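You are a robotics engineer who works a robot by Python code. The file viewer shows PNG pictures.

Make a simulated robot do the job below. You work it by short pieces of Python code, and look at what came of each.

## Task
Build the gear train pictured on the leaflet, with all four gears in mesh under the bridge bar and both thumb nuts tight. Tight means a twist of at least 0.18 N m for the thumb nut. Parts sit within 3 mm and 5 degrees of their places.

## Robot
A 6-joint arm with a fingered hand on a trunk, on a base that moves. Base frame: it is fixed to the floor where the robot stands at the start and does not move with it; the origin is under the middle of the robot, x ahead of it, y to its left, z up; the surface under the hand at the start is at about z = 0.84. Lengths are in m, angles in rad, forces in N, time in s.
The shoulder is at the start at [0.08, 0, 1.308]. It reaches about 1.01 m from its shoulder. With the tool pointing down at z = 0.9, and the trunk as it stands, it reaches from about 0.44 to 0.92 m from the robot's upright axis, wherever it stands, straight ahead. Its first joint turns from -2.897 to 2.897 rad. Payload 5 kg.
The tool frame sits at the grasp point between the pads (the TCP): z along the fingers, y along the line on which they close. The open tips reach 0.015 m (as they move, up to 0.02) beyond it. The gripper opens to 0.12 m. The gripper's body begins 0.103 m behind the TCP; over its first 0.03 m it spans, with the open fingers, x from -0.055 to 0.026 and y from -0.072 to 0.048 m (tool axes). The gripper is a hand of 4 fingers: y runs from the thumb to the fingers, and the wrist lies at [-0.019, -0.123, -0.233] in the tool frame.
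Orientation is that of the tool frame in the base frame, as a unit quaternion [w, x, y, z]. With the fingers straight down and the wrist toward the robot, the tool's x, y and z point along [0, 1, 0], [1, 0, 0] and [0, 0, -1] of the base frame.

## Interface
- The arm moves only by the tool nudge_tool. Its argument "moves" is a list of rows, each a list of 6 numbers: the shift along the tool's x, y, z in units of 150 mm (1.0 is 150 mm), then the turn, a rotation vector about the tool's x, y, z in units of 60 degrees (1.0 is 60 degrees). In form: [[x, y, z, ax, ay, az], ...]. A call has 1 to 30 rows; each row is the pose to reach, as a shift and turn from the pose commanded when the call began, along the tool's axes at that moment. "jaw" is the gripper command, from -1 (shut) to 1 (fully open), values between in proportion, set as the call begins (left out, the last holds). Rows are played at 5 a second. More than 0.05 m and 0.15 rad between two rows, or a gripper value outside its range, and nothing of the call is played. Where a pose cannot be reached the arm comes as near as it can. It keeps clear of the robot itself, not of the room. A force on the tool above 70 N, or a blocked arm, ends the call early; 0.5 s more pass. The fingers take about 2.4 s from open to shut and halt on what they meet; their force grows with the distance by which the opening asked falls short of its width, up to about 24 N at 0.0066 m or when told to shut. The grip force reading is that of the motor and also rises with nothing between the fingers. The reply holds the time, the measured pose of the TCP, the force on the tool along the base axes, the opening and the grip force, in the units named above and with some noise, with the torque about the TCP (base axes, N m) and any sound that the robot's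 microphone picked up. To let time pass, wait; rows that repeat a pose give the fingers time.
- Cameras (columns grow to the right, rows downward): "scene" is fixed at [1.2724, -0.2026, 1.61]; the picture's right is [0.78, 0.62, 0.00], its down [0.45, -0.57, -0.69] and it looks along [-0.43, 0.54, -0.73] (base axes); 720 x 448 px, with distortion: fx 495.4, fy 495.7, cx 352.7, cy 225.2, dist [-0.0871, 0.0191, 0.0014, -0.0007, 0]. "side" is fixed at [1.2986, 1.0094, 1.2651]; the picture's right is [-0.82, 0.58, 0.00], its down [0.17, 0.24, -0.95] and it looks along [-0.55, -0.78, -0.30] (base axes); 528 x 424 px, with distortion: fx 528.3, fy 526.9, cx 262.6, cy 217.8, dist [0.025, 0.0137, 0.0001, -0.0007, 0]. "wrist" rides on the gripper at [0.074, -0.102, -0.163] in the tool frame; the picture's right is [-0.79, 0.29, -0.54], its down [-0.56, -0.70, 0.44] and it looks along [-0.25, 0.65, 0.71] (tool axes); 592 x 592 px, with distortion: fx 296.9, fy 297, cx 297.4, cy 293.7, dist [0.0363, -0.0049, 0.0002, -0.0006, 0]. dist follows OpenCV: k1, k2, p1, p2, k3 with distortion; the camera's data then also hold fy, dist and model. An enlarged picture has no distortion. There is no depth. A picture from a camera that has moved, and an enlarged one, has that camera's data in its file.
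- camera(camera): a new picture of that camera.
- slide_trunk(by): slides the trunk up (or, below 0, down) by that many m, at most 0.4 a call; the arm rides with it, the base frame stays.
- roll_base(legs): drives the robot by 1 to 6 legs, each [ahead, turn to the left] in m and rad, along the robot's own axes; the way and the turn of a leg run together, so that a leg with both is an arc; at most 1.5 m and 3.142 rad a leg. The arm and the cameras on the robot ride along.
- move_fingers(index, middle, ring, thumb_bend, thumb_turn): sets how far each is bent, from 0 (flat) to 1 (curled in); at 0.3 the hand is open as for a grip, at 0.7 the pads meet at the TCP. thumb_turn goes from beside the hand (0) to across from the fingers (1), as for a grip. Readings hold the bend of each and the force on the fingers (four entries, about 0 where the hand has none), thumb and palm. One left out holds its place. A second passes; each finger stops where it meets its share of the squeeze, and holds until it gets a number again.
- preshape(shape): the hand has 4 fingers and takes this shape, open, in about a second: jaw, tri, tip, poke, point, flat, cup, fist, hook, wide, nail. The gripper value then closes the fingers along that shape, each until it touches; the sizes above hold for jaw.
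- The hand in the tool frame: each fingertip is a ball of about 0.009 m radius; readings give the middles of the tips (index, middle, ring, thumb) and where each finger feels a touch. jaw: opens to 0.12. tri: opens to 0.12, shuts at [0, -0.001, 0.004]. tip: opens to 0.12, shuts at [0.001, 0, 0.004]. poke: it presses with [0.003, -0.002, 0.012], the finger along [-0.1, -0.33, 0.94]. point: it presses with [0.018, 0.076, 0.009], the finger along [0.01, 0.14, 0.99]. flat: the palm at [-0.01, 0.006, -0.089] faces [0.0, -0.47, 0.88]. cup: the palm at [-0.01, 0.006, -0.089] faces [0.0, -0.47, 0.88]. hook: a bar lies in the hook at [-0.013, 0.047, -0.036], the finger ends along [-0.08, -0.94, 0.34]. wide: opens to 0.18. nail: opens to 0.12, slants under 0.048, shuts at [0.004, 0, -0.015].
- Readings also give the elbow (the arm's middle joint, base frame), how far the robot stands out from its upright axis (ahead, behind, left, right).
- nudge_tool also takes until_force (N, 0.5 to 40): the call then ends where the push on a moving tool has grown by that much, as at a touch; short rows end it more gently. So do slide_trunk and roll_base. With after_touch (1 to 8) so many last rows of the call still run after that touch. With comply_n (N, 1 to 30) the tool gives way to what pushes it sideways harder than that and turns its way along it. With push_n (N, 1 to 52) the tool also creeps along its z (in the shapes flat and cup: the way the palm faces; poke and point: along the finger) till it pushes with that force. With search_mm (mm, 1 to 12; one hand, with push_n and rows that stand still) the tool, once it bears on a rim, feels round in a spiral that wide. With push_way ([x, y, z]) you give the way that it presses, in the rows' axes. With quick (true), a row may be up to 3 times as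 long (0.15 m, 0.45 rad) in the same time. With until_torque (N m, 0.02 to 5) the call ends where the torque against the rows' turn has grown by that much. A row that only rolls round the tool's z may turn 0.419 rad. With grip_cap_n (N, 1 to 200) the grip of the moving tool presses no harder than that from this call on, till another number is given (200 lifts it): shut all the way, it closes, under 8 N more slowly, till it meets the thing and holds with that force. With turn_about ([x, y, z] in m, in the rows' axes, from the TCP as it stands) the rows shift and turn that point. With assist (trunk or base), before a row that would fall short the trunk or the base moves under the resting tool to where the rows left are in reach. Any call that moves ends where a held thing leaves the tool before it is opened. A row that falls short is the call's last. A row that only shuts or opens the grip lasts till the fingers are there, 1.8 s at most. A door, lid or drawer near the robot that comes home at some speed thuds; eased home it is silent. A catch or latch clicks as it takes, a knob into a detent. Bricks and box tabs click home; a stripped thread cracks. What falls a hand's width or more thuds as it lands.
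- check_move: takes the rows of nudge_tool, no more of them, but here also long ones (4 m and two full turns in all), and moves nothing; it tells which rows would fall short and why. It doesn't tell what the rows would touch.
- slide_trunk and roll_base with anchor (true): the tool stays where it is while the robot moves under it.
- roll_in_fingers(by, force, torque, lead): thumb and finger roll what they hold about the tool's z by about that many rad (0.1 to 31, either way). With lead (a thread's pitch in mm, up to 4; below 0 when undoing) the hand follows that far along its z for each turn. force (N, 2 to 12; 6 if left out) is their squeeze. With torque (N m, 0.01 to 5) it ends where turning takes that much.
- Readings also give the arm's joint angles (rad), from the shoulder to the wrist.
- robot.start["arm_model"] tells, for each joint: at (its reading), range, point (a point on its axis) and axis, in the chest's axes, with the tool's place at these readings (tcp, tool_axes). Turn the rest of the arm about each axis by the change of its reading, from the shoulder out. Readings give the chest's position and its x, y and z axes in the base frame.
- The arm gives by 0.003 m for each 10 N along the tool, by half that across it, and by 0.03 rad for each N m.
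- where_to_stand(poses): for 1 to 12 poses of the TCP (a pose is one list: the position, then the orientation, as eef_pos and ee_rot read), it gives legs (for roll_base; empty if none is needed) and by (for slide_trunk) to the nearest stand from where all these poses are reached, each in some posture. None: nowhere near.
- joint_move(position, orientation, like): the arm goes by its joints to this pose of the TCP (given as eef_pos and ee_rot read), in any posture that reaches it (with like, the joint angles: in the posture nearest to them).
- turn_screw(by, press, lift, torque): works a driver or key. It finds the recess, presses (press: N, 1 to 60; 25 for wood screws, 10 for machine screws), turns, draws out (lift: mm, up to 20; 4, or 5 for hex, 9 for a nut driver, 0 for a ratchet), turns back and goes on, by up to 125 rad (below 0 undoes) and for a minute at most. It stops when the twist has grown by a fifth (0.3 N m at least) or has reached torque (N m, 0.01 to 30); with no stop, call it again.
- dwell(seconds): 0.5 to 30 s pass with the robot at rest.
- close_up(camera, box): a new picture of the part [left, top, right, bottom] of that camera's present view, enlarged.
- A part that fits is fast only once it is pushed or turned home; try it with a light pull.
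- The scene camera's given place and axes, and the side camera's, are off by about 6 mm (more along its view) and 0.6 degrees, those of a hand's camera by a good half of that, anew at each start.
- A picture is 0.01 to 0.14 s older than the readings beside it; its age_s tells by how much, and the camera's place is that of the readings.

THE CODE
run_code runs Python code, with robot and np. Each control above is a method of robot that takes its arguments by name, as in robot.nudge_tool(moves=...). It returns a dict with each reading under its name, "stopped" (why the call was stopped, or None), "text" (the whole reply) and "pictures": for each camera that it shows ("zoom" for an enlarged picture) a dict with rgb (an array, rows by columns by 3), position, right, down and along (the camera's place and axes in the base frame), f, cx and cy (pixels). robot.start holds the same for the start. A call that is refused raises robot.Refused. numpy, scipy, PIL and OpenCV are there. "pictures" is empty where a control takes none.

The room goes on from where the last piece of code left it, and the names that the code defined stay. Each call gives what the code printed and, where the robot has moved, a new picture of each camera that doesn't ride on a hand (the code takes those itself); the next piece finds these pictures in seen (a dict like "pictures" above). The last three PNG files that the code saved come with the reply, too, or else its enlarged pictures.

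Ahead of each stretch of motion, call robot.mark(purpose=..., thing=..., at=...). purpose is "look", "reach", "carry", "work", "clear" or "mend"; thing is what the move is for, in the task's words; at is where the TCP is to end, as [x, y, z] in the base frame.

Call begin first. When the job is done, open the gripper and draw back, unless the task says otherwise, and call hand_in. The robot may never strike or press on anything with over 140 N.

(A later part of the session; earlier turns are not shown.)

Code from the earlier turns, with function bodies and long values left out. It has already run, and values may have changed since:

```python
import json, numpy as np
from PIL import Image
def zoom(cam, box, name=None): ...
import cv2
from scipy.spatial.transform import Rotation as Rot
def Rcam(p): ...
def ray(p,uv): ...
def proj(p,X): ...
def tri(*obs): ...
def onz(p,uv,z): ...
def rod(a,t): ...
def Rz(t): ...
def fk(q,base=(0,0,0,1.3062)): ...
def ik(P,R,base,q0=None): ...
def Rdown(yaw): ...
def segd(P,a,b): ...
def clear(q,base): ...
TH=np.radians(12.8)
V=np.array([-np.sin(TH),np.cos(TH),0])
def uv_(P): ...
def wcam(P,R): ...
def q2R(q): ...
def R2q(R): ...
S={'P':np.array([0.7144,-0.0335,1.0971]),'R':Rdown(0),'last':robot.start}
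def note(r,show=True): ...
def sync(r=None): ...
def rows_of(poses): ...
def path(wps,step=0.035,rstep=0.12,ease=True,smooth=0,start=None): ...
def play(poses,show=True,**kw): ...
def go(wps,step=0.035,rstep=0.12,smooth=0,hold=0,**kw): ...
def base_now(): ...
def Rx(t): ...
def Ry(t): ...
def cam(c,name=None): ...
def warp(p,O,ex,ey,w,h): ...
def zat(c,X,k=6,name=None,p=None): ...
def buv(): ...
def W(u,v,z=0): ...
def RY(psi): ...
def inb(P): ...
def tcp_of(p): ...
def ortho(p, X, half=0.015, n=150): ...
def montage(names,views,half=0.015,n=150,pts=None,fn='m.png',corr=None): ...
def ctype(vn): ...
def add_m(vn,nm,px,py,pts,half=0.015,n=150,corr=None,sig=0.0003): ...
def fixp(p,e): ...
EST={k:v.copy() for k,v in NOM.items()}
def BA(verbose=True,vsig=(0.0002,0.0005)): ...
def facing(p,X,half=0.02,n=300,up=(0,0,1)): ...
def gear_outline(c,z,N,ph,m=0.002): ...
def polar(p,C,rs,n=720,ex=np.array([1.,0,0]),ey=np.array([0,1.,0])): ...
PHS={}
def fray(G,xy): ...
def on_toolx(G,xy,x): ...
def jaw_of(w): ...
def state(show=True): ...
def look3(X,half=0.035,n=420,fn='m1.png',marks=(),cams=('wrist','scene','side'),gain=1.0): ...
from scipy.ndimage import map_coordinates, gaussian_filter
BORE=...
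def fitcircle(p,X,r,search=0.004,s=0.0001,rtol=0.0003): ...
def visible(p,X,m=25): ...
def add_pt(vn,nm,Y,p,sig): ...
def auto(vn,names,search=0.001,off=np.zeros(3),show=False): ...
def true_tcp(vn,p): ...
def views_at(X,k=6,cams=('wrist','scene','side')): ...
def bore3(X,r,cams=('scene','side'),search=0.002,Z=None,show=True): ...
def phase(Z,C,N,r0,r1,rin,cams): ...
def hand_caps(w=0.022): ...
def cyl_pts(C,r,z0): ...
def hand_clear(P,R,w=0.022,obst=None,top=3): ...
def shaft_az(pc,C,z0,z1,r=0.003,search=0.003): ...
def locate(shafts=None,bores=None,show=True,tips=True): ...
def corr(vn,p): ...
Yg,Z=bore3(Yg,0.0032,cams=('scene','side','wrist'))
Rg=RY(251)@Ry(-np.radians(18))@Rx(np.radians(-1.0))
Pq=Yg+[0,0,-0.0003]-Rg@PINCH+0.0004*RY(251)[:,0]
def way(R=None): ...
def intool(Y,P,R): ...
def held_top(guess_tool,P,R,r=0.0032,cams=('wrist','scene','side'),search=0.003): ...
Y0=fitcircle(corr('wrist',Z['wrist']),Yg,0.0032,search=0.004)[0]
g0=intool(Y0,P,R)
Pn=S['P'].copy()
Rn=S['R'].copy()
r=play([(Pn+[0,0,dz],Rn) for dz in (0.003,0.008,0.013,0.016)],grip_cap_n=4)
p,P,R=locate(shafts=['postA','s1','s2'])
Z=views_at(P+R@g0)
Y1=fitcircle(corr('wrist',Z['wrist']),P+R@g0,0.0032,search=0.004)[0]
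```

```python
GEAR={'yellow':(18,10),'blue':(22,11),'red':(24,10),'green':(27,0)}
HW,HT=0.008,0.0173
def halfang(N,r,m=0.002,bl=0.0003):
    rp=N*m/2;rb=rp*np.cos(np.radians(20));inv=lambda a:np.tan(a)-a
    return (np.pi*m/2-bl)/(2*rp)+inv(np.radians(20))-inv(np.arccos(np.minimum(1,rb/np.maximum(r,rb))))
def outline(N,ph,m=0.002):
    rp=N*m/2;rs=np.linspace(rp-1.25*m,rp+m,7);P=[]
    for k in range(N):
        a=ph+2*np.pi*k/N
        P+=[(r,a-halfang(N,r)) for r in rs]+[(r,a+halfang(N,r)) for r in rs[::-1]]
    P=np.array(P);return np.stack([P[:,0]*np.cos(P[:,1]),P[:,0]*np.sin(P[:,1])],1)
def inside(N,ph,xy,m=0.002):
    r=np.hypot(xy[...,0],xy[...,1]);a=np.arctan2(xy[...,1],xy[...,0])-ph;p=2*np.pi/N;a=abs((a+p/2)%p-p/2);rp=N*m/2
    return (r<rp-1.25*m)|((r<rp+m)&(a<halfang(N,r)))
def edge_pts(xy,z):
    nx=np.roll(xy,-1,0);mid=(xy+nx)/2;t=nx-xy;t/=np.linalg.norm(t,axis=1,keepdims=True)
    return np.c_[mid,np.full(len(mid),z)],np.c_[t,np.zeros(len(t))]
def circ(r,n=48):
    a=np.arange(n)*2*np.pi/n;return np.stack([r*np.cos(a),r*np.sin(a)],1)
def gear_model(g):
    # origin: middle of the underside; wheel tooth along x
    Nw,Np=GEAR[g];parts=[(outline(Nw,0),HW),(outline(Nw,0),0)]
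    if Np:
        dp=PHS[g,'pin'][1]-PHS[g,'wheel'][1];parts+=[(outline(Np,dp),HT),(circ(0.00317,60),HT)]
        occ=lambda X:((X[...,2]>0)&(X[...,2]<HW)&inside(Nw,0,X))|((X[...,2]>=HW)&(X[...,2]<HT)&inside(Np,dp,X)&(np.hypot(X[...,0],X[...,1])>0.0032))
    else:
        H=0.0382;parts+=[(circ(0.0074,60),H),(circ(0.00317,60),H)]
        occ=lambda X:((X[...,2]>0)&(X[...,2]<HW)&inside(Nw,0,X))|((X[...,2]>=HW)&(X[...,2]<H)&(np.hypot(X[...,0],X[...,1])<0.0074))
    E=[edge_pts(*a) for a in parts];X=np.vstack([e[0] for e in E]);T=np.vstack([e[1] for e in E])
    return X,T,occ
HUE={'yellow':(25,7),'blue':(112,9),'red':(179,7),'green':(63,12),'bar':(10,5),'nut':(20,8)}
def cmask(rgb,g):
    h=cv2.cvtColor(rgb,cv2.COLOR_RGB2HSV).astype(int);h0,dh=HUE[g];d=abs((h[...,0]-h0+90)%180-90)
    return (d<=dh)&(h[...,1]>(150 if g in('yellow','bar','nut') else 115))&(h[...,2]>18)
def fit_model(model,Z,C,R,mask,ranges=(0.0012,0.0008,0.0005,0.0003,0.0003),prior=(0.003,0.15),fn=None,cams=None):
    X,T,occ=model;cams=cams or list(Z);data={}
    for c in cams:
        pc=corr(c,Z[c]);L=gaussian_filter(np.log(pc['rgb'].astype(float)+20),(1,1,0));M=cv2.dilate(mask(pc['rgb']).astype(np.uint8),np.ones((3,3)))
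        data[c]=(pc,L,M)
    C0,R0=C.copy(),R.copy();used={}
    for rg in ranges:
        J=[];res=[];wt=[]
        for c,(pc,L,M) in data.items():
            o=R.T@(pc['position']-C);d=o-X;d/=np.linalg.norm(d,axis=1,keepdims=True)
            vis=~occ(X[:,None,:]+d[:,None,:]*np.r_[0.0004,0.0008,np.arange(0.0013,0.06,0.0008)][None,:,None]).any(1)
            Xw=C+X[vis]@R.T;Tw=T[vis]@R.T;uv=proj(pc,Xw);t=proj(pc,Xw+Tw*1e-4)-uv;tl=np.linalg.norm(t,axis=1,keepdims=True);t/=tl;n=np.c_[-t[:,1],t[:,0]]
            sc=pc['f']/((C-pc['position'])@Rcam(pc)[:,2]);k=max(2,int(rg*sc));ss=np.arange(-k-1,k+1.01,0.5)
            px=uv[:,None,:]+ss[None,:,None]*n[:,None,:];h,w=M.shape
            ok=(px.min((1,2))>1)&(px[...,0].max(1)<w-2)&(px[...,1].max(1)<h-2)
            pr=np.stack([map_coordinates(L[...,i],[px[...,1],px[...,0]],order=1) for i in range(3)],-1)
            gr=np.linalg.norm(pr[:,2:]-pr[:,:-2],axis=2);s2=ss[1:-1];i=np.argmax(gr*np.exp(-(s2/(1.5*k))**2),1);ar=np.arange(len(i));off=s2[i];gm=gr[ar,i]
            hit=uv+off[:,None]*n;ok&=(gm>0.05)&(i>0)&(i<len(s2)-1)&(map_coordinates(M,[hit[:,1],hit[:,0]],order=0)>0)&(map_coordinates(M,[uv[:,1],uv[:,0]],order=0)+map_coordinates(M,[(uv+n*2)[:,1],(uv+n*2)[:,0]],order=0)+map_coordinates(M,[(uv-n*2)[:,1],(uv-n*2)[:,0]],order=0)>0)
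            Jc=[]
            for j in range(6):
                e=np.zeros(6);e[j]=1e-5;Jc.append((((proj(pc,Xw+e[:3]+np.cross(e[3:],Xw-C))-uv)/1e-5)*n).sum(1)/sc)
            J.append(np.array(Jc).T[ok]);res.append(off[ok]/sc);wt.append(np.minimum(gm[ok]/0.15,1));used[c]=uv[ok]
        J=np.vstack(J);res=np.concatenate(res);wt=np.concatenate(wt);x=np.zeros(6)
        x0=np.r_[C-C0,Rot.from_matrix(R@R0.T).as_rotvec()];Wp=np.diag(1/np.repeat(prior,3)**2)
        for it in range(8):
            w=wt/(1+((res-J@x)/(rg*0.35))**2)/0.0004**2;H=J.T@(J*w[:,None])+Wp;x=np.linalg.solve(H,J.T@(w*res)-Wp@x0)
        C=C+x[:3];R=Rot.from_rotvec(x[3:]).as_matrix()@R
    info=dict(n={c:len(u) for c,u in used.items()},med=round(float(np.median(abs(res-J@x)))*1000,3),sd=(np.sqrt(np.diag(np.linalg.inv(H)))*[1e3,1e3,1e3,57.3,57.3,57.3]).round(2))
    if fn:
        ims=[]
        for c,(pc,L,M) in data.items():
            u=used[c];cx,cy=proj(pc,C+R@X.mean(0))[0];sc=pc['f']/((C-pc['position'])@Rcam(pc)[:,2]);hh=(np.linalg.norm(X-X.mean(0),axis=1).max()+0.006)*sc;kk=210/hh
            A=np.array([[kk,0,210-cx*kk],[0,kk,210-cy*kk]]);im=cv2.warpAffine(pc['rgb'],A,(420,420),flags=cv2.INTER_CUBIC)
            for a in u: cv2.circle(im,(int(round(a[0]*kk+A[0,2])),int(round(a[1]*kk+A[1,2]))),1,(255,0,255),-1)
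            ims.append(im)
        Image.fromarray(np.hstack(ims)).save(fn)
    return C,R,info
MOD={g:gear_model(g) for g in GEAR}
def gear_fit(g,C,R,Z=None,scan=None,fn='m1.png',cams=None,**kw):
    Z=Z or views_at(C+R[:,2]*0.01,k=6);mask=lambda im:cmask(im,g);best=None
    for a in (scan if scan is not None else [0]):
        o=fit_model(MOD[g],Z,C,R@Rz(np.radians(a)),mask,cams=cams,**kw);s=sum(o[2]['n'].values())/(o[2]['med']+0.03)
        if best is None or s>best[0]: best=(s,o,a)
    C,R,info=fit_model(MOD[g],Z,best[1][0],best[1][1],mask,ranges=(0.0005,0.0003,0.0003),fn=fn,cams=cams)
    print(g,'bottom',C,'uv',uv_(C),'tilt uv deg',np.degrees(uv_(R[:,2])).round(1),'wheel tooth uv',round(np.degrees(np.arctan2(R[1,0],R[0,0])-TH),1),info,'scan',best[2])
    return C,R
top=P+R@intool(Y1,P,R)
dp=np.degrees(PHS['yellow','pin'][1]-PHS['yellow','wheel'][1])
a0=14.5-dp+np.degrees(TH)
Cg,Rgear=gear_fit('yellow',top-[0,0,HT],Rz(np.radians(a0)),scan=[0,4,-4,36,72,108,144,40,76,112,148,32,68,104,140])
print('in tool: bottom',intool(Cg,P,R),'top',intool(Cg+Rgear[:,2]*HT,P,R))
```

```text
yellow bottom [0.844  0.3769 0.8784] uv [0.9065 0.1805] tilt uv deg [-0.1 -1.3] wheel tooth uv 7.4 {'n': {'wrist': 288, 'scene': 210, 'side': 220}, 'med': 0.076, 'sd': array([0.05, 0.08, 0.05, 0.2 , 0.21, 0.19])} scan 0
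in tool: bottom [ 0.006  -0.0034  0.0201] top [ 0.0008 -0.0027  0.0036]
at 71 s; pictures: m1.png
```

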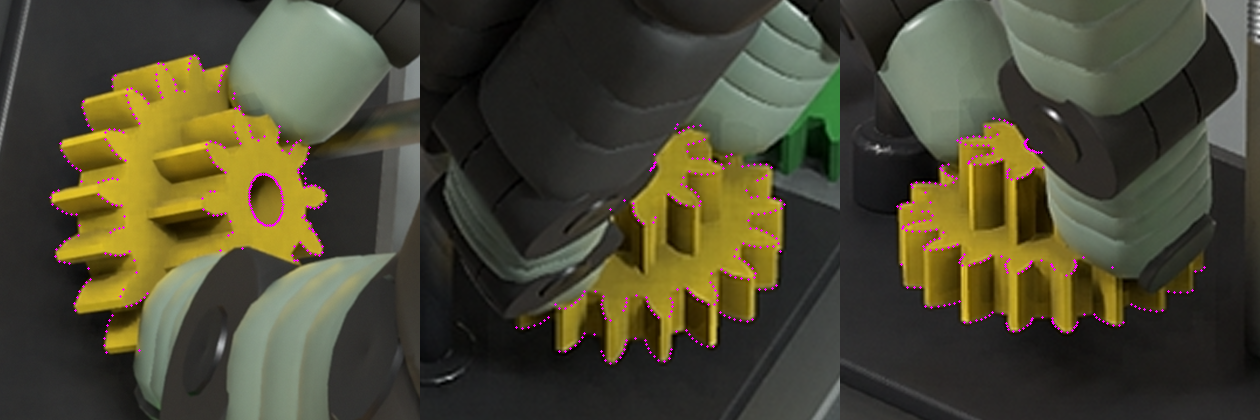

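```python
HOLD={}
def set_hold(C,Rg_,P,R): HOLD['c']=R.T@(C-P);HOLD['R']=R.T@Rg_
def tool_for(C,Rg_):
    R=Rg_@HOLD['R'].T;return C-R@HOLD['c'],R
def obj_now(P,R): return P+R@HOLD['c'],R@HOLD['R']
def yaw_of(R): return np.arctan2(R[1,0]-R[0,1],R[0,0]+R[1,1])
set_hold(Cg,Rgear,P,R);S['P'],S['R']=P.copy(),R.copy()
ya=yaw_of(Rgear);Rt=Rz(ya-np.radians(33))
wp=[tool_for(np.r_[Cg[:2],0.917],Rz(ya-0.05)),tool_for(np.r_[0.5*(Cg[:2]+EST['s4'][:2]),0.919],Rz(ya-np.radians(20))),tool_for(np.r_[EST['s4'][:2],0.9138],Rt)]
ps=path(wp,step=0.012,rstep=0.11,smooth=0.8)
print(len(ps),min(hand_clear(P_,R_,0.02)[0] for P_,R_ in ps))
r=play(ps+[ps[-1]]);print(r['fingertips'][0],r['fingertips'][3],r['finger forces'])
p,P,R=locate(shafts=['postA','s1','s2','s3'])
Cg,Rgear=gear_fit('yellow',*obj_now(P,R))
print('in tool: bottom',intool(Cg,P,R),'top',intool(Cg+Rgear[:,2]*HT,P,R),'off mm',((Cg-EST['s4'])*1000).round(2))
```

```text
10 (np.float64(0.1), 's4', 'idx1')
t 73.0 pos [0.827, 0.353, 0.937] F [0.0, 0.2, 0.1] T [-0.01, -0.04, 0.03] w 0.0171 gf 3.0 stop None
    touch: [[0.0023, 0.0106, 0.0058], -, -, [-0.0004, -0.0139, 0.0066]]
    joints allow a turn about the tool's z of: [1.745, -1.047]
[0.0024, 0.016, 0.0049] [0.0004, -0.022, 0.0026] [3.8, 0.0, 0.0, 0.1, 3.8, 0.1]
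locate [('a:postA', np.float64(0.0)), ('t:postA', np.float64(0.1)), ('a:s1', np.float64(0.1)), ('t:s1', np.float64(0.2)), ('a:s2', np.float64(0.1)), ('t:s2', np.float64(0.2)), ('a:s3', np.float64(0.1)), ('t:s3', np.float64(0.2)), ('b:green', np.float64(0.0)), ('b:nut2', np.float64(0.0)), ('b:sp1', np.float64(0.1)), ('b:blue', np.float64(0.0)), ('b:h1', np.float64(0.0))] 
  true-read mm [ 0.3 -0.1 -0.3] true-cmd mm [0.1 0.6 1.7] rot [-0.12  0.03  0.4 ] P [0.8256 0.3547 0.9365]
yellow bottom [0.8269 0.3569 0.9153] uv [0.8855 0.1649] tilt uv deg [-0.1  0.3] wheel tooth uv -25.2 {'n': {'wrist': 276, 'scene': 344, 'side': 214}, 'med': 0.078, 'sd': array([0.05, 0.07, 0.04, 0.22, 0.15, 0.18])} scan 0
in tool: bottom [ 0.006  -0.0034  0.0203] top [ 0.0007 -0.0028  0.0038] off mm [0.14 0.6  4.75]
at 73 s; pictures: scene, side, m1.png
```

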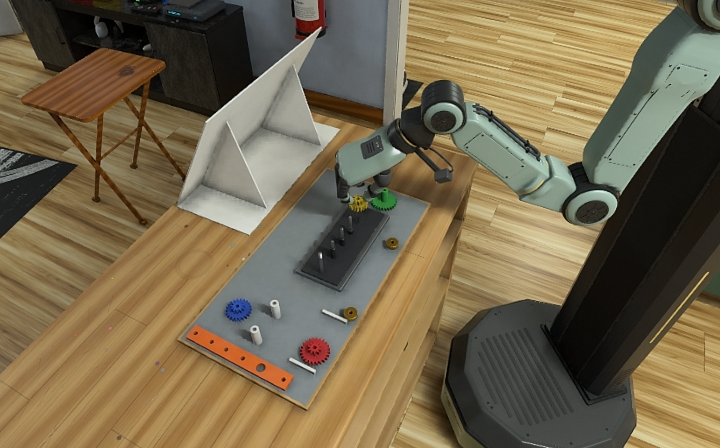

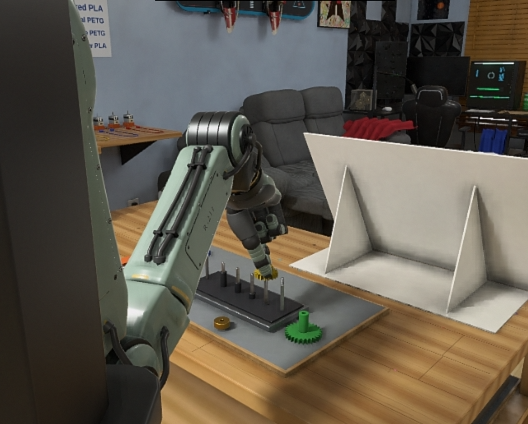

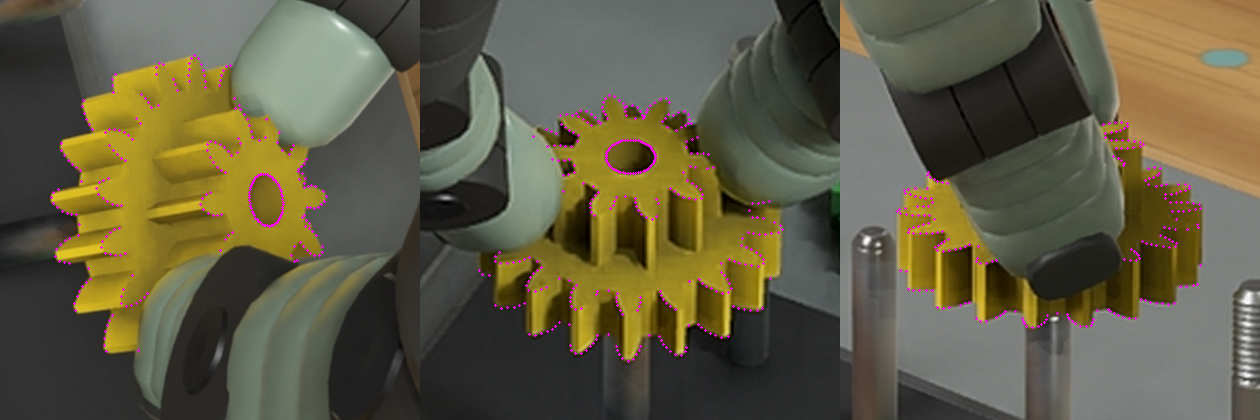

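```python
SEAT={'s4':0.8658,'s3':0.8748,'s2':0.8838,'s1':0.8928}
set_hold(Cg,Rgear,P,R);S['P'],S['R']=P.copy(),R.copy()
Rt=Rz(yaw_of(Rgear))
zs=[0.9135,0.9115,0.9095,0.9075,0.905,0.901,0.896,0.891,0.886,0.881,0.876,0.872,0.869,0.867,0.8662]
ps=[tool_for(np.r_[EST['s4'][:2],z],Rt) for z in zs]
print(hand_clear(*ps[-1],0.02),hand_clear(*ps[-1],0.032))
r=play(ps,until_force=5);print(r['fingertips'][0],r['fingertips'][3],r['finger forces'])
p,P,R=locate(shafts=['postA','s1','s2','s3'])
Cg,Rgear=gear_fit('yellow',*obj_now(P,R))
print('in tool: bottom',intool(Cg,P,R),'top',intool(Cg+Rgear[:,2]*HT,P,R),'off mm',((Cg-EST['s4'])*1000).round(2))
```

```text
[(np.float64(1.2), 's4', 'th1'), (np.float64(3.8), 's4', 'mid1'), (np.float64(4.1), 's4', 'mid2')] [(np.float64(3.8), 's4', 'mid1'), (np.float64(4.1), 's4', 'mid2'), (np.float64(5.1), 's4', 'mid0')]
t 76.2 pos [0.8259, 0.3543, 0.8869] F [-1.2, 0.4, 1.9] T [0.05, -0.04, -0.02] w 0.0172 gf 3.9 stop None
    touch: [[0.0027, 0.0105, 0.006], -, -, [0.0, -0.0137, 0.0063]]
    joints allow a turn about the tool's z of: [1.92, -1.222]
[0.0012, 0.0165, 0.0056] [0.0004, -0.022, 0.0026] [4.1, 0.1, 0.0, 0.1, 4.2, 0.0]
locate [('a:postA', np.float64(0.1)), ('t:postA', np.float64(1.5)), ('a:s1', np.float64(0.2)), ('t:s1', np.float64(1.3)), ('a:s2', np.float64(0.1)), ('t:s2', np.float64(1.4)), ('a:s3', np.float64(0.1)), ('t:s3', np.float64(1.8)), ('b:green', np.float64(0.2)), ('b:nut2', np.float64(0.1)), ('b:sp1', np.float64(0.2)), ('b:blue', np.float64(0.1)), ('b:h1', np.float64(0.0))] 
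  true-read mm [ 0.1 -0.8 -0.7] true-cmd mm [-0.6 -0.2 -0. ] rot [ 0.13  0.14 -0.03] P [0.8249 0.3537 0.8874]
yellow bottom [0.8265 0.3561 0.866 ] uv [0.8849 0.1641] tilt uv deg [0.1 0.5] wheel tooth uv -24.1 {'n': {'wrist': 244, 'scene': 298, 'side': 223}, 'med': 0.077, 'sd': array([0.05, 0.06, 0.04, 0.19, 0.15, 0.15])} scan 0
in tool: bottom [ 0.0064 -0.0036  0.0204] top [ 0.001  -0.0031  0.004 ] off mm [ -0.27  -0.27 -44.6 ]
at 76 s; pictures: scene, side, m1.png
```

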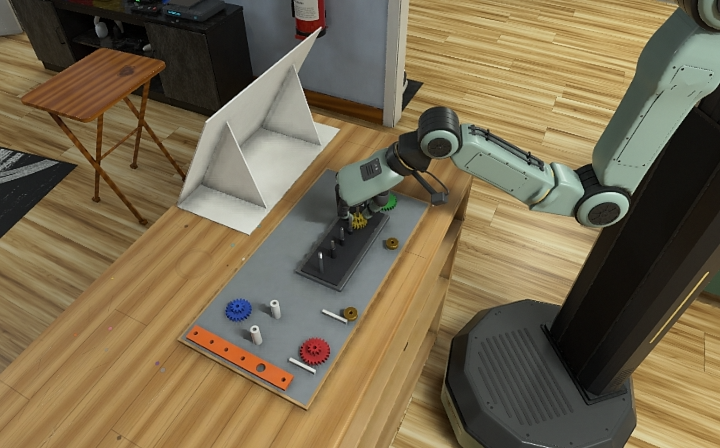

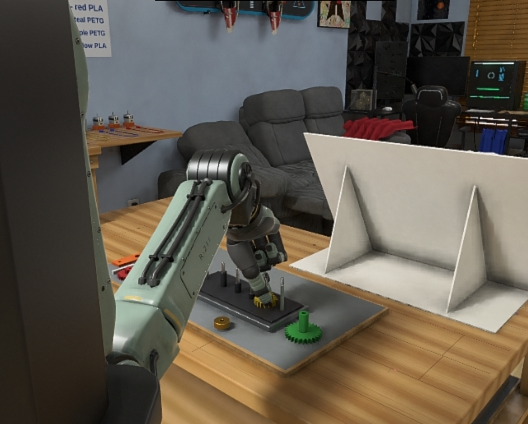

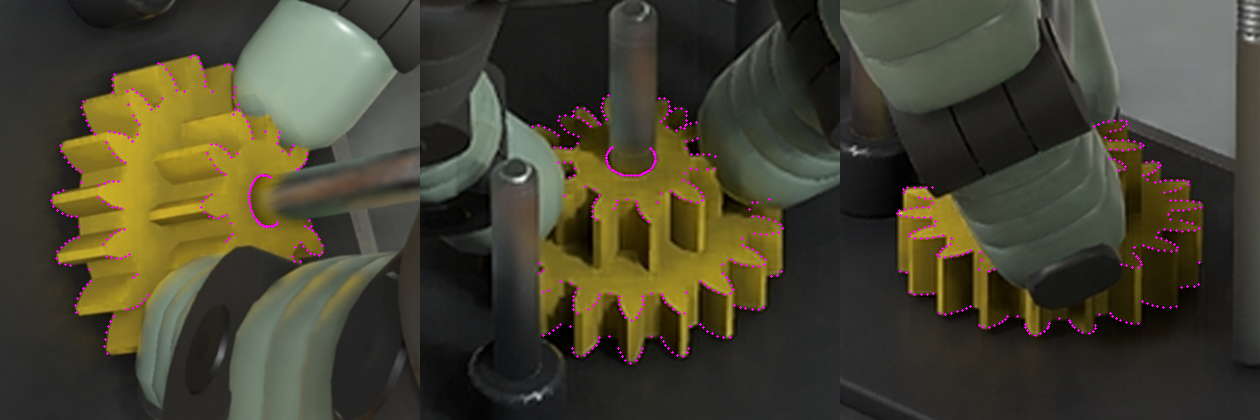

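```python
GP={'yellow':(Cg,Rgear)}
S['P'],S['R']=P.copy(),R.copy();P0,R0=P.copy(),R.copy()
robot.mark(purpose='clear',thing='yellow gear',at=(P0+[0,0,0.06]).tolist())
r=play([(P0,R0),(P0,R0),(P0+[0,0,0.006],R0),(P0+[0,0,0.02],R0),(P0+[0,0,0.04],R0),(P0+[0,0,0.06],R0)],jaw=jaw_of(0.027))
Rg=RY(203.5)@Rx(np.radians(-1.5));PINCH=np.array([0.0008,-0.0006,0.0045])
Pq=EST['blue']-Rg@PINCH
robot.mark(purpose='reach',thing='blue gear',at=Pq.tolist())
ps=path([(W(0.83,0.09,0.965),RY(212)@Ry(-0.2)),(Pq+[0,0,0.07],Rg),(Pq+[0,0,0.014],Rg)],step=0.03,smooth=1.5)
print(len(ps),min(hand_clear(P_,R_,0.03)[0] for P_,R_ in ps))
r=play(ps+[ps[-1]]);print(r['fingertips'][0],r['fingertips'][3])
STATIC=['nut1','sp1','sp2','blue','red','h1','h2','h3','h4','h6','green','nut2']
p,P,R=locate();Image.fromarray(p['rgb']).save('w.png')
print('gear top in tool',intool(EST['blue'],P,R))
G=look3(EST['blue']+[0,0,0.005],half=0.04)
```

```text
t 78.6 pos [0.826, 0.3531, 0.9449] F [-0.4, -1.1, 0.3] T [0.01, 0.0, 0.04] w 0.0269 gf 0.1 stop None
    joints allow a turn about the tool's z of: [1.745, -1.047]
14 (np.float64(23.5), 's4', 'th1')
t 81.9 pos [0.7858, 0.0558, 0.8828] F [0.8, -0.2, 0.2] T [0.0, 0.04, 0.01] w 0.0269 gf 0.0 stop None
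    joints allow a turn about the tool's z of: [1.047, -1.396]
[0.0009, 0.0224, 0.0052] [0.0004, -0.0241, 0.0031]
locate [('b:sp1', np.float64(0.0)), ('b:sp2', np.float64(0.1)), ('b:blue', np.float64(0.0)), ('b:h1', np.float64(0.1)), ('b:h2', np.float64(2.7)), ('b:h3', np.float64(3.1))] 
  true-read mm [-2.1  0.3 -0.6] true-cmd mm [-2.4  0.3 -2.2] rot [ 0.12 -0.07 -0.18] P [0.784  0.0559 0.8828]
gear top in tool [ 0.0025 -0.0026  0.0163]
at 82 s; pictures: scene, side, w.png, m1.png
```

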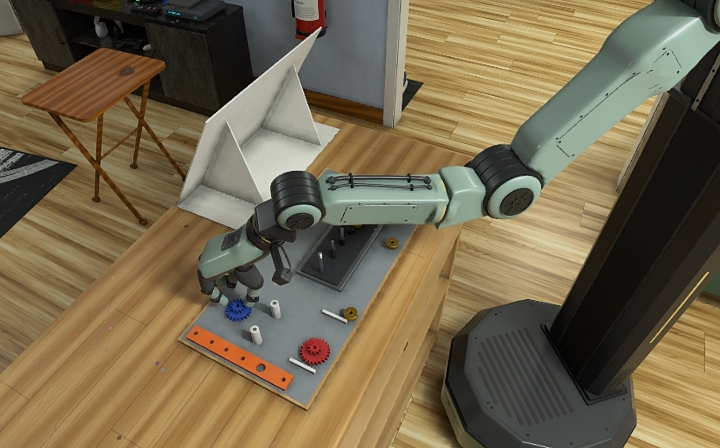

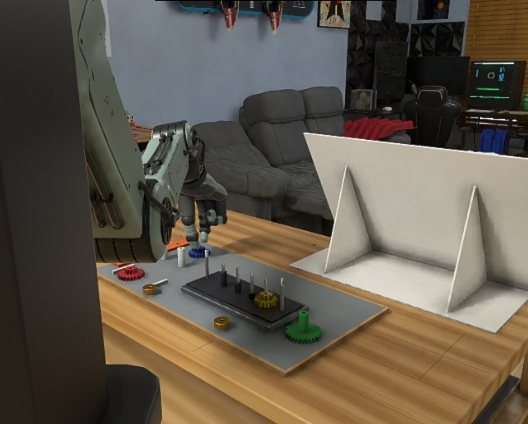

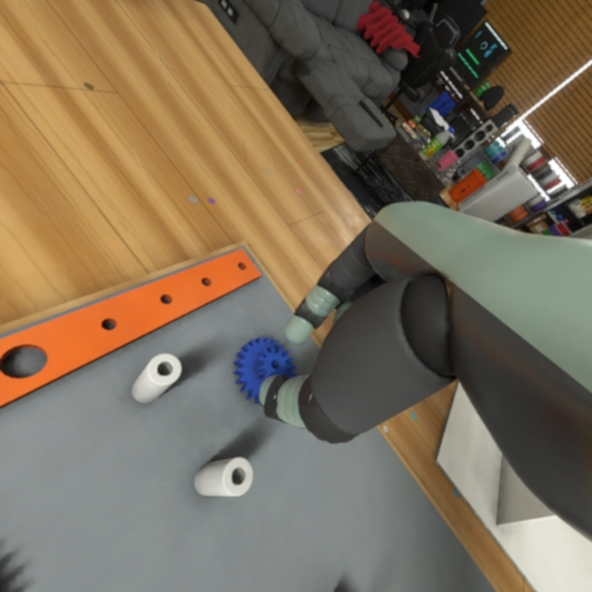

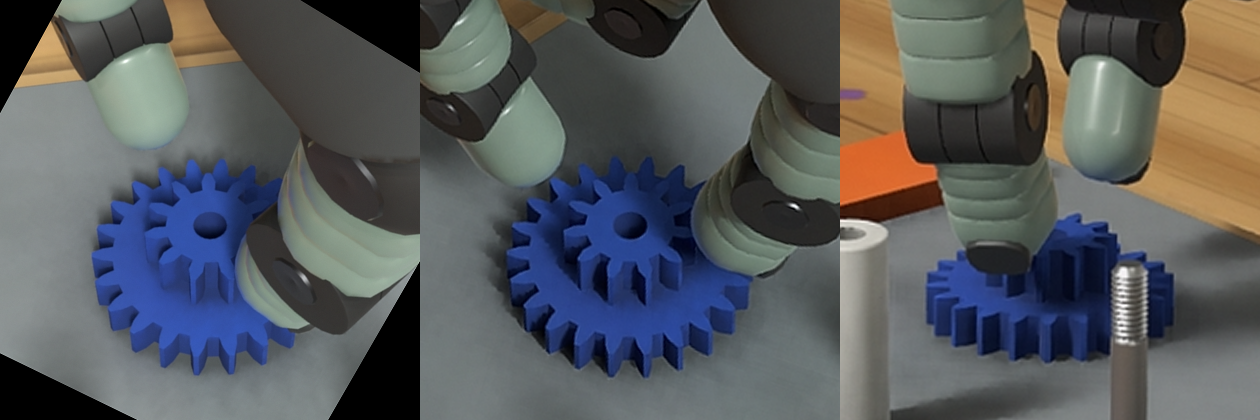

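```python
for k in ('h2','h3','h4','h5'):
    X=EST[k].copy();X[2]=EST['h1'][2];r_=BORE[k] if k!='h5' else 0.0078
    Z=views_at(X,cams=('wrist','scene'));Y=[fitcircle(corr(c,Z[c]),X,r_,search=0.004) for c in Z];print(k,[(y[0],round(y[1],4)) for y in Y]);EST[k]=(Y[0][0]+Y[1][0])/2;
BORE['h5']=Y[0][1]
Cb,Rb=gear_fit('blue',EST['blue']-[0,0,HT],Rz(PHS['blue','wheel'][1]),fn='m2.png');GP['blue']=(Cb,Rb)
S['P'],S['R']=P.copy(),R.copy()
Pq=Cb+[0,0,HT]-Rg@PINCH
r=play([(Pq+[0,0,0.009],Rg),(Pq+[0,0,0.005],Rg),(Pq+[0,0,0.0025],Rg),(Pq+[0,0,0.002],Rg)],jaw=jaw_of(0.0238));print(r['fingertips'][0],r['fingertips'][3])
p,P,R=locate(shafts=[]);print('gear top in tool',intool(Cb+[0,0,HT],P,R))
G=look3(EST['blue'],half=0.035)
```

```text
h2 [(array([ 0.8009, -0.0202,  0.8553]), np.float64(0.0036)), (array([ 0.8009, -0.0204,  0.8553]), np.float64(0.0036))]
h3 [(array([ 0.8323, -0.0141,  0.8553]), np.float64(0.0036)), (array([ 0.8323, -0.0143,  0.8553]), np.float64(0.0036))]
h4 [(array([ 0.8667, -0.0074,  0.8553]), np.float64(0.0036)), (array([ 0.8667, -0.0077,  0.8553]), np.float64(0.0036))]
h5 [(array([ 0.903 , -0.0004,  0.8553]), np.float64(0.008)), (array([ 0.9032, -0.0007,  0.8553]), np.float64(0.0081))]
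blue bottom [0.7873 0.0553 0.8493] uv [ 0.78   -0.1205] tilt uv deg [-0.2 -0. ] wheel tooth uv -17.5 {'n': {'wrist': 447, 'scene': 536, 'side': 382}, 'med': 0.081, 'sd': array([0.04, 0.04, 0.03, 0.14, 0.1 , 0.07])} scan 0
t 82.8 pos [0.7875, 0.0551, 0.8751] F [0.2, 1.1, -0.3] T [0.02, 0.0, 0.0] w 0.0233 gf 0.2 stop None
    joints allow a turn about the tool's z of: [1.047, -1.222]
[0.0013, 0.0212, 0.0045] [0.0002, -0.0217, 0.0029]
locate [('b:sp1', np.float64(0.1)), ('b:sp2', np.float64(0.1)), ('b:blue', np.float64(0.0)), ('b:h1', np.float64(0.0)), ('b:h2', np.float64(0.0)), ('b:h3', np.float64(0.0)), ('b:h4', np.float64(0.0))] 
  true-read mm [-1.3 -1.1 -0.4] true-cmd mm [-0.1  0.3  2. ] rot [ 0.08 -0.01 -0.18] P [0.7863 0.0559 0.8751]
gear top in tool [ 0.0011 -0.0006  0.0085]
at 83 s; pictures: scene, side, m2.png, m1.png
```

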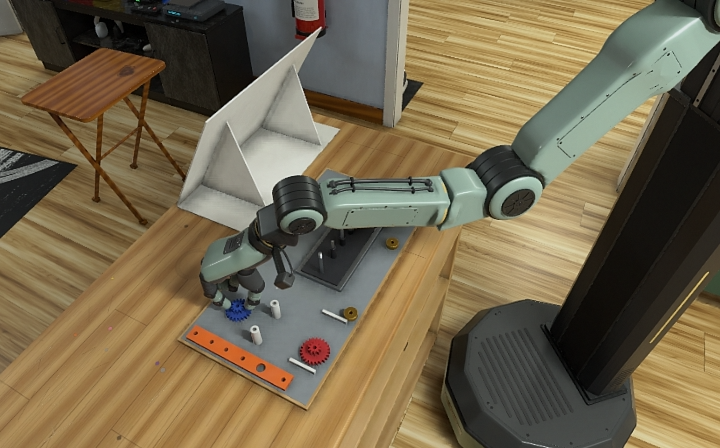

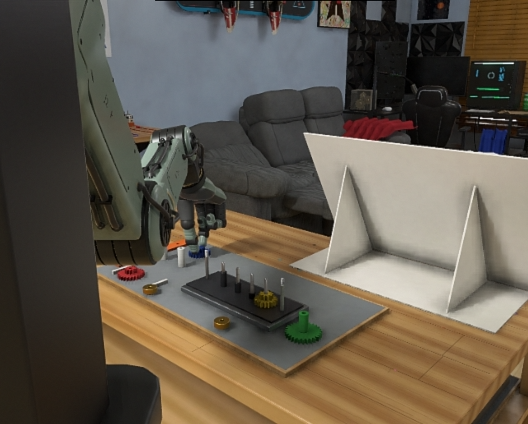

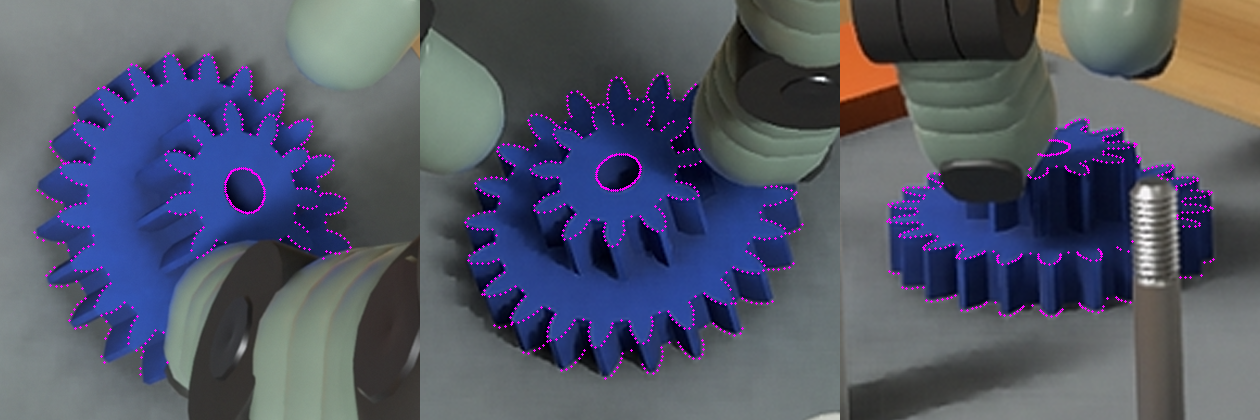

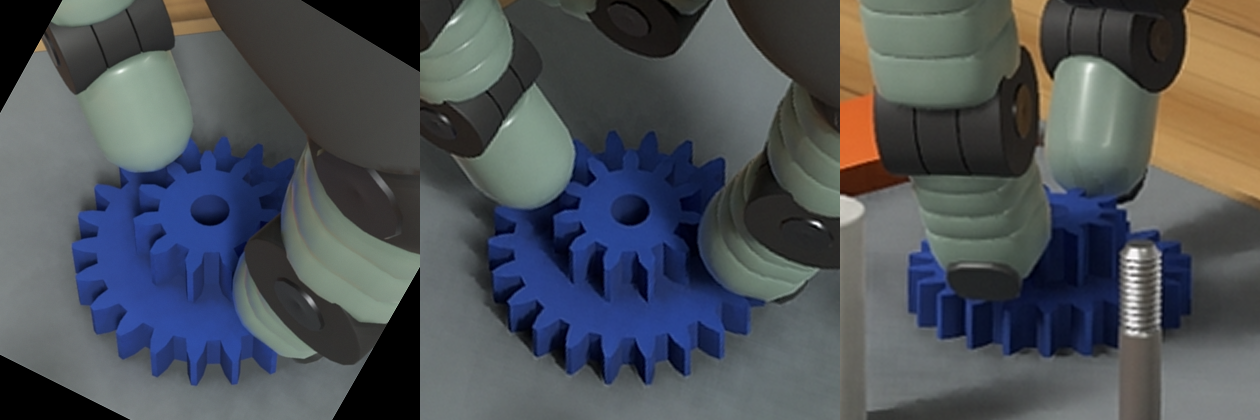

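```python
def tips(r): print('   tips',r['fingertips'][0],r['fingertips'][3],'ff',r['finger forces'])
Pn=S['P']-[0,0,0.002]
r=play([(Pn,Rg)]*5,push_n=4,push_way=way());tips(r)
r=play([(S['P'],S['R'])]*3,push_n=4,push_way=way(),jaw=-1,grip_cap_n=6);tips(r)
p,P,R=locate(shafts=[],bores=['sp1','sp2','h1','h2','h3','h4'])
Cb,Rb=gear_fit('blue',Cb,Rb);print('top in tool',intool(Cb+Rb[:,2]*HT,P,R))
```

```text
t 84.3 pos [0.7882, 0.0542, 0.8699] F [0.8, -0.3, 3.5] T [0.03, -0.04, 0.0] w 0.0246 gf 2.8 stop None
    mean force: [-0.16, -0.34, 2.38]
    touch: [[-0.002, 0.0237, 0.0149], -, -, [-0.0015, -0.0209, 0.0121]]
    joints allow a turn about the tool's z of: [1.047, -1.222]
   tips [0.001, 0.0226, 0.005] [0.0002, -0.0217, 0.0029] ff [3.8, 0.2, 0.0, 0.1, 5.5, 0.0]
t 85.1 pos [0.7879, 0.0541, 0.8697] F [0.0, -0.5, 3.5] T [-0.01, 0.0, -0.03] w 0.0263 gf 6.0 stop None
    mean force: [-0.09, 0.17, 3.51]
    touch: [[-0.0023, 0.0227, 0.0135], -, -, [-0.0033, -0.0217, 0.0131]]
    joints allow a turn about the tool's z of: [1.047, -1.222]
   tips [0.001, 0.0226, 0.005] [0.0002, -0.0217, 0.0029] ff [5.3, 0.0, 0.1, 0.1, 6.5, 0.1]
locate [('b:sp1', np.float64(0.1)), ('b:sp2', np.float64(0.0)), ('b:h1', np.float64(0.1)), ('b:h2', np.float64(0.0)), ('b:h3', np.float64(0.0)), ('b:h4', np.float64(0.0))] 
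  true-read mm [-1.5 -1.2 -0.4] true-cmd mm [-1.5  1.7 -0. ] rot [-0.02 -0.05  0.  ] P [0.7864 0.0558 0.8697]
blue bottom [0.7886 0.0563 0.8492] uv [ 0.7815 -0.1198] tilt uv deg [-0.2  0. ] wheel tooth uv -17.3 {'n': {'wrist': 403, 'scene': 478, 'side': 301}, 'med': 0.079, 'sd': array([0.05, 0.04, 0.04, 0.16, 0.12, 0.09])} scan 0
top in tool [ 0.0009 -0.0022  0.0031]
at 85 s; pictures: scene, side, m1.png
```

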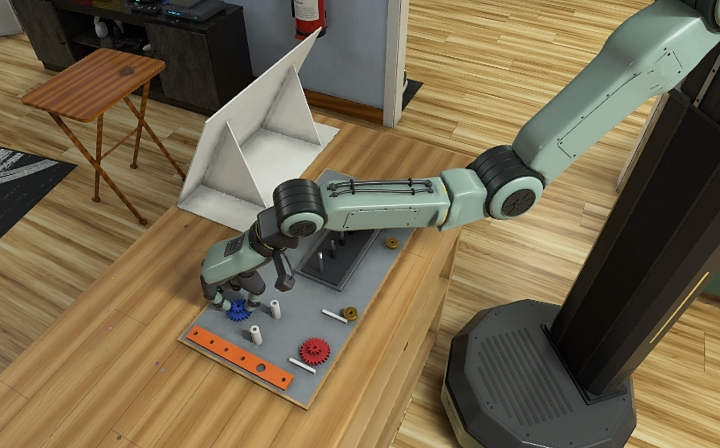

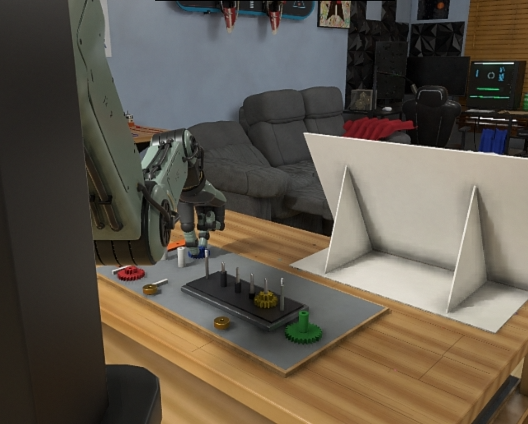

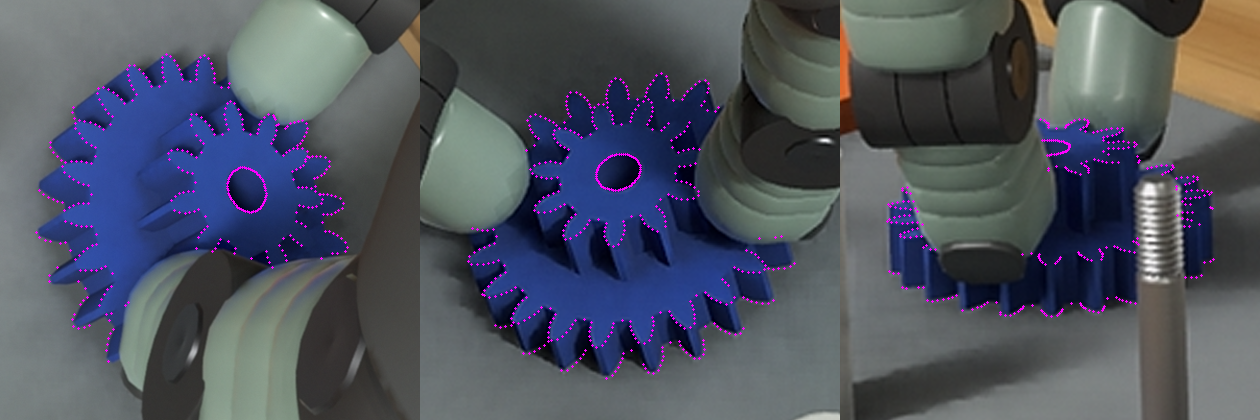

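```python
S['P'],S['R']=P.copy(),R.copy()
robot.mark(purpose='carry',thing='blue gear',at=[float(EST['s3'][0]),float(EST['s3'][1]),0.896])
Pn,Rn=P.copy(),R.copy();set_hold(Cb,Rb,P,R)
r=play([(Pn+[0,0,dz],Rn) for dz in (0.001,0.002,0.004,0.007,0.009)]);tips(r)
p,P,R=locate(shafts=[],bores=['sp1','sp2','h1','h2','h3','h4'])
Cb,Rb=gear_fit('blue',*obj_now(P,R),ranges=(0.002,0.0012,0.0008,0.0005,0.0003));print('top in tool',intool(Cb+Rb[:,2]*HT,P,R))
```

```text
t 86.4 pos [0.7895, 0.055, 0.8781] F [0.3, -0.1, -0.2] T [0.01, -0.01, 0.0] w 0.0253 gf 2.9 stop None
    touch: [[0.0021, 0.0142, 0.0081], -, -, [-0.0034, -0.0207, 0.0126]]
    joints allow a turn about the tool's z of: [1.047, -1.396]
   tips [0.0011, 0.0204, 0.0038] [0.0, -0.021, 0.0029] ff [1.4, 0.1, 0.0, 0.0, 1.4, 0.0]
locate [('b:sp1', np.float64(0.0)), ('b:sp2', np.float64(0.0)), ('b:h1', np.float64(0.1)), ('b:h2', np.float64(0.0)), ('b:h3', np.float64(0.0)), ('b:h4', np.float64(0.0))] 
  true-read mm [-1.3  0.4 -0.5] true-cmd mm [ 0.6 -0.3 -2.2] rot [ 0.1   0.01 -0.02] P [0.787  0.0555 0.8765]
blue bottom [0.7882 0.0557 0.8547] uv [ 0.781  -0.1203] tilt uv deg [ 0.1 -2.2] wheel tooth uv -17.1 {'n': {'wrist': 390, 'scene': 473, 'side': 302}, 'med': 0.078, 'sd': array([0.04, 0.04, 0.04, 0.15, 0.12, 0.09])} scan 0
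top in tool [ 0.0012 -0.001   0.0045]
at 86 s; pictures: scene, side, m1.png
```

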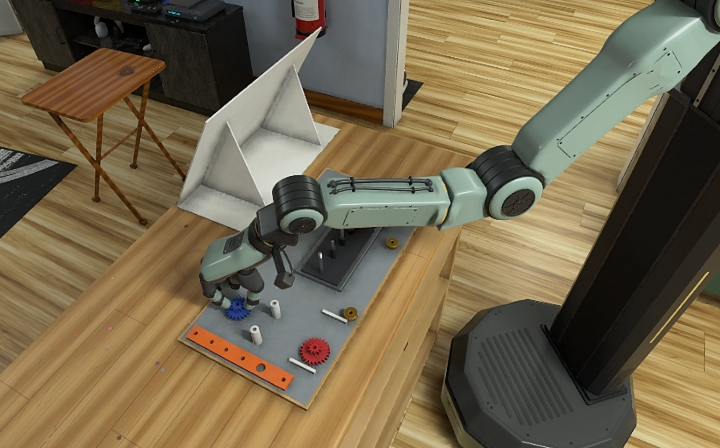

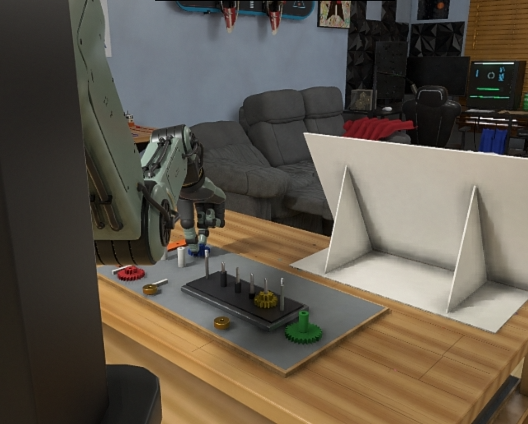

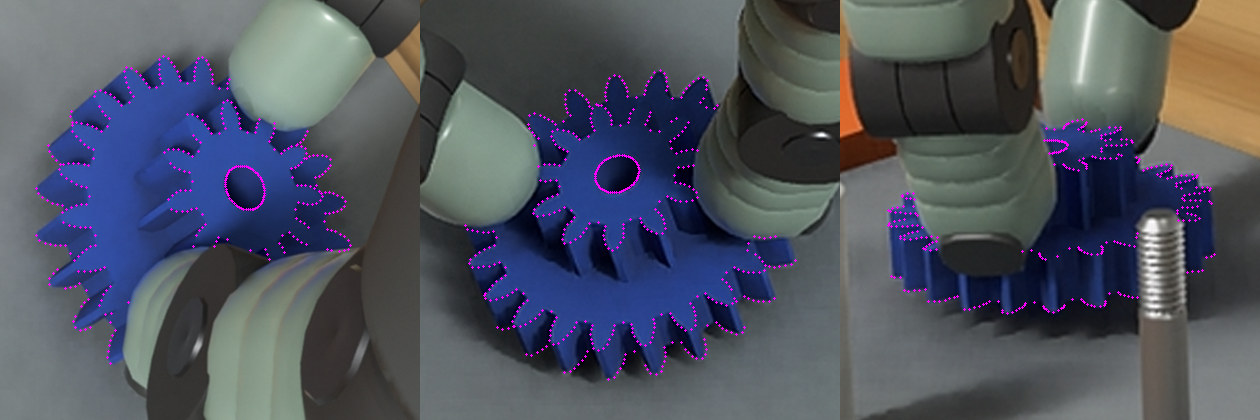

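```python
set_hold(Cb,Rb,P,R);S['R']=R.copy()
ps=path([(S['P']+0.10*V+[0,0,0.002],S['R'])],step=0.02)
r=play(ps);tips(r)
p,P,R=locate(shafts=[],bores=['sp1','sp2','h1','h2','h3','h4'])
Cb,Rb=gear_fit('blue',*obj_now(P,R),ranges=(0.002,0.0012,0.0008,0.0005,0.0003));print('top in tool',intool(Cb+Rb[:,2]*HT,P,R))
```

```text
t 88.1 pos [0.7674, 0.1521, 0.8786] F [-1.1, 0.1, -0.5] T [-0.05, -0.02, 0.0] w 0.0253 gf 3.1 stop None
    touch: [[0.0022, 0.0148, 0.0074], -, -, [-0.0031, -0.0205, 0.0119]]
    joints allow a turn about the tool's z of: [1.745, -1.745]
   tips [0.0011, 0.0204, 0.0038] [0.0, -0.021, 0.0029] ff [1.3, 0.1, 0.0, 0.1, 1.4, 0.1]
locate [('b:sp1', np.float64(0.0)), ('b:sp2', np.float64(0.0)), ('b:h1', np.float64(0.0)), ('b:h2', np.float64(0.0)), ('b:h3', np.float64(0.1))] 
  true-read mm [-2.6 -0.1  0.3] true-cmd mm [ 1.2 -0.4 -1.3] rot [-0.39  0.09  0.07] P [0.7654 0.1529 0.8794]
blue bottom [0.7665 0.153  0.8573] uv [ 0.7814 -0.0207] tilt uv deg [ 0.3 -1.9] wheel tooth uv -17.0 {'n': {'wrist': 387, 'scene': 470, 'side': 322}, 'med': 0.077, 'sd': array([0.04, 0.04, 0.04, 0.14, 0.11, 0.09])} scan 0
top in tool [ 0.0012 -0.001   0.0048]
at 88 s; pictures: scene, side, m1.png
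```

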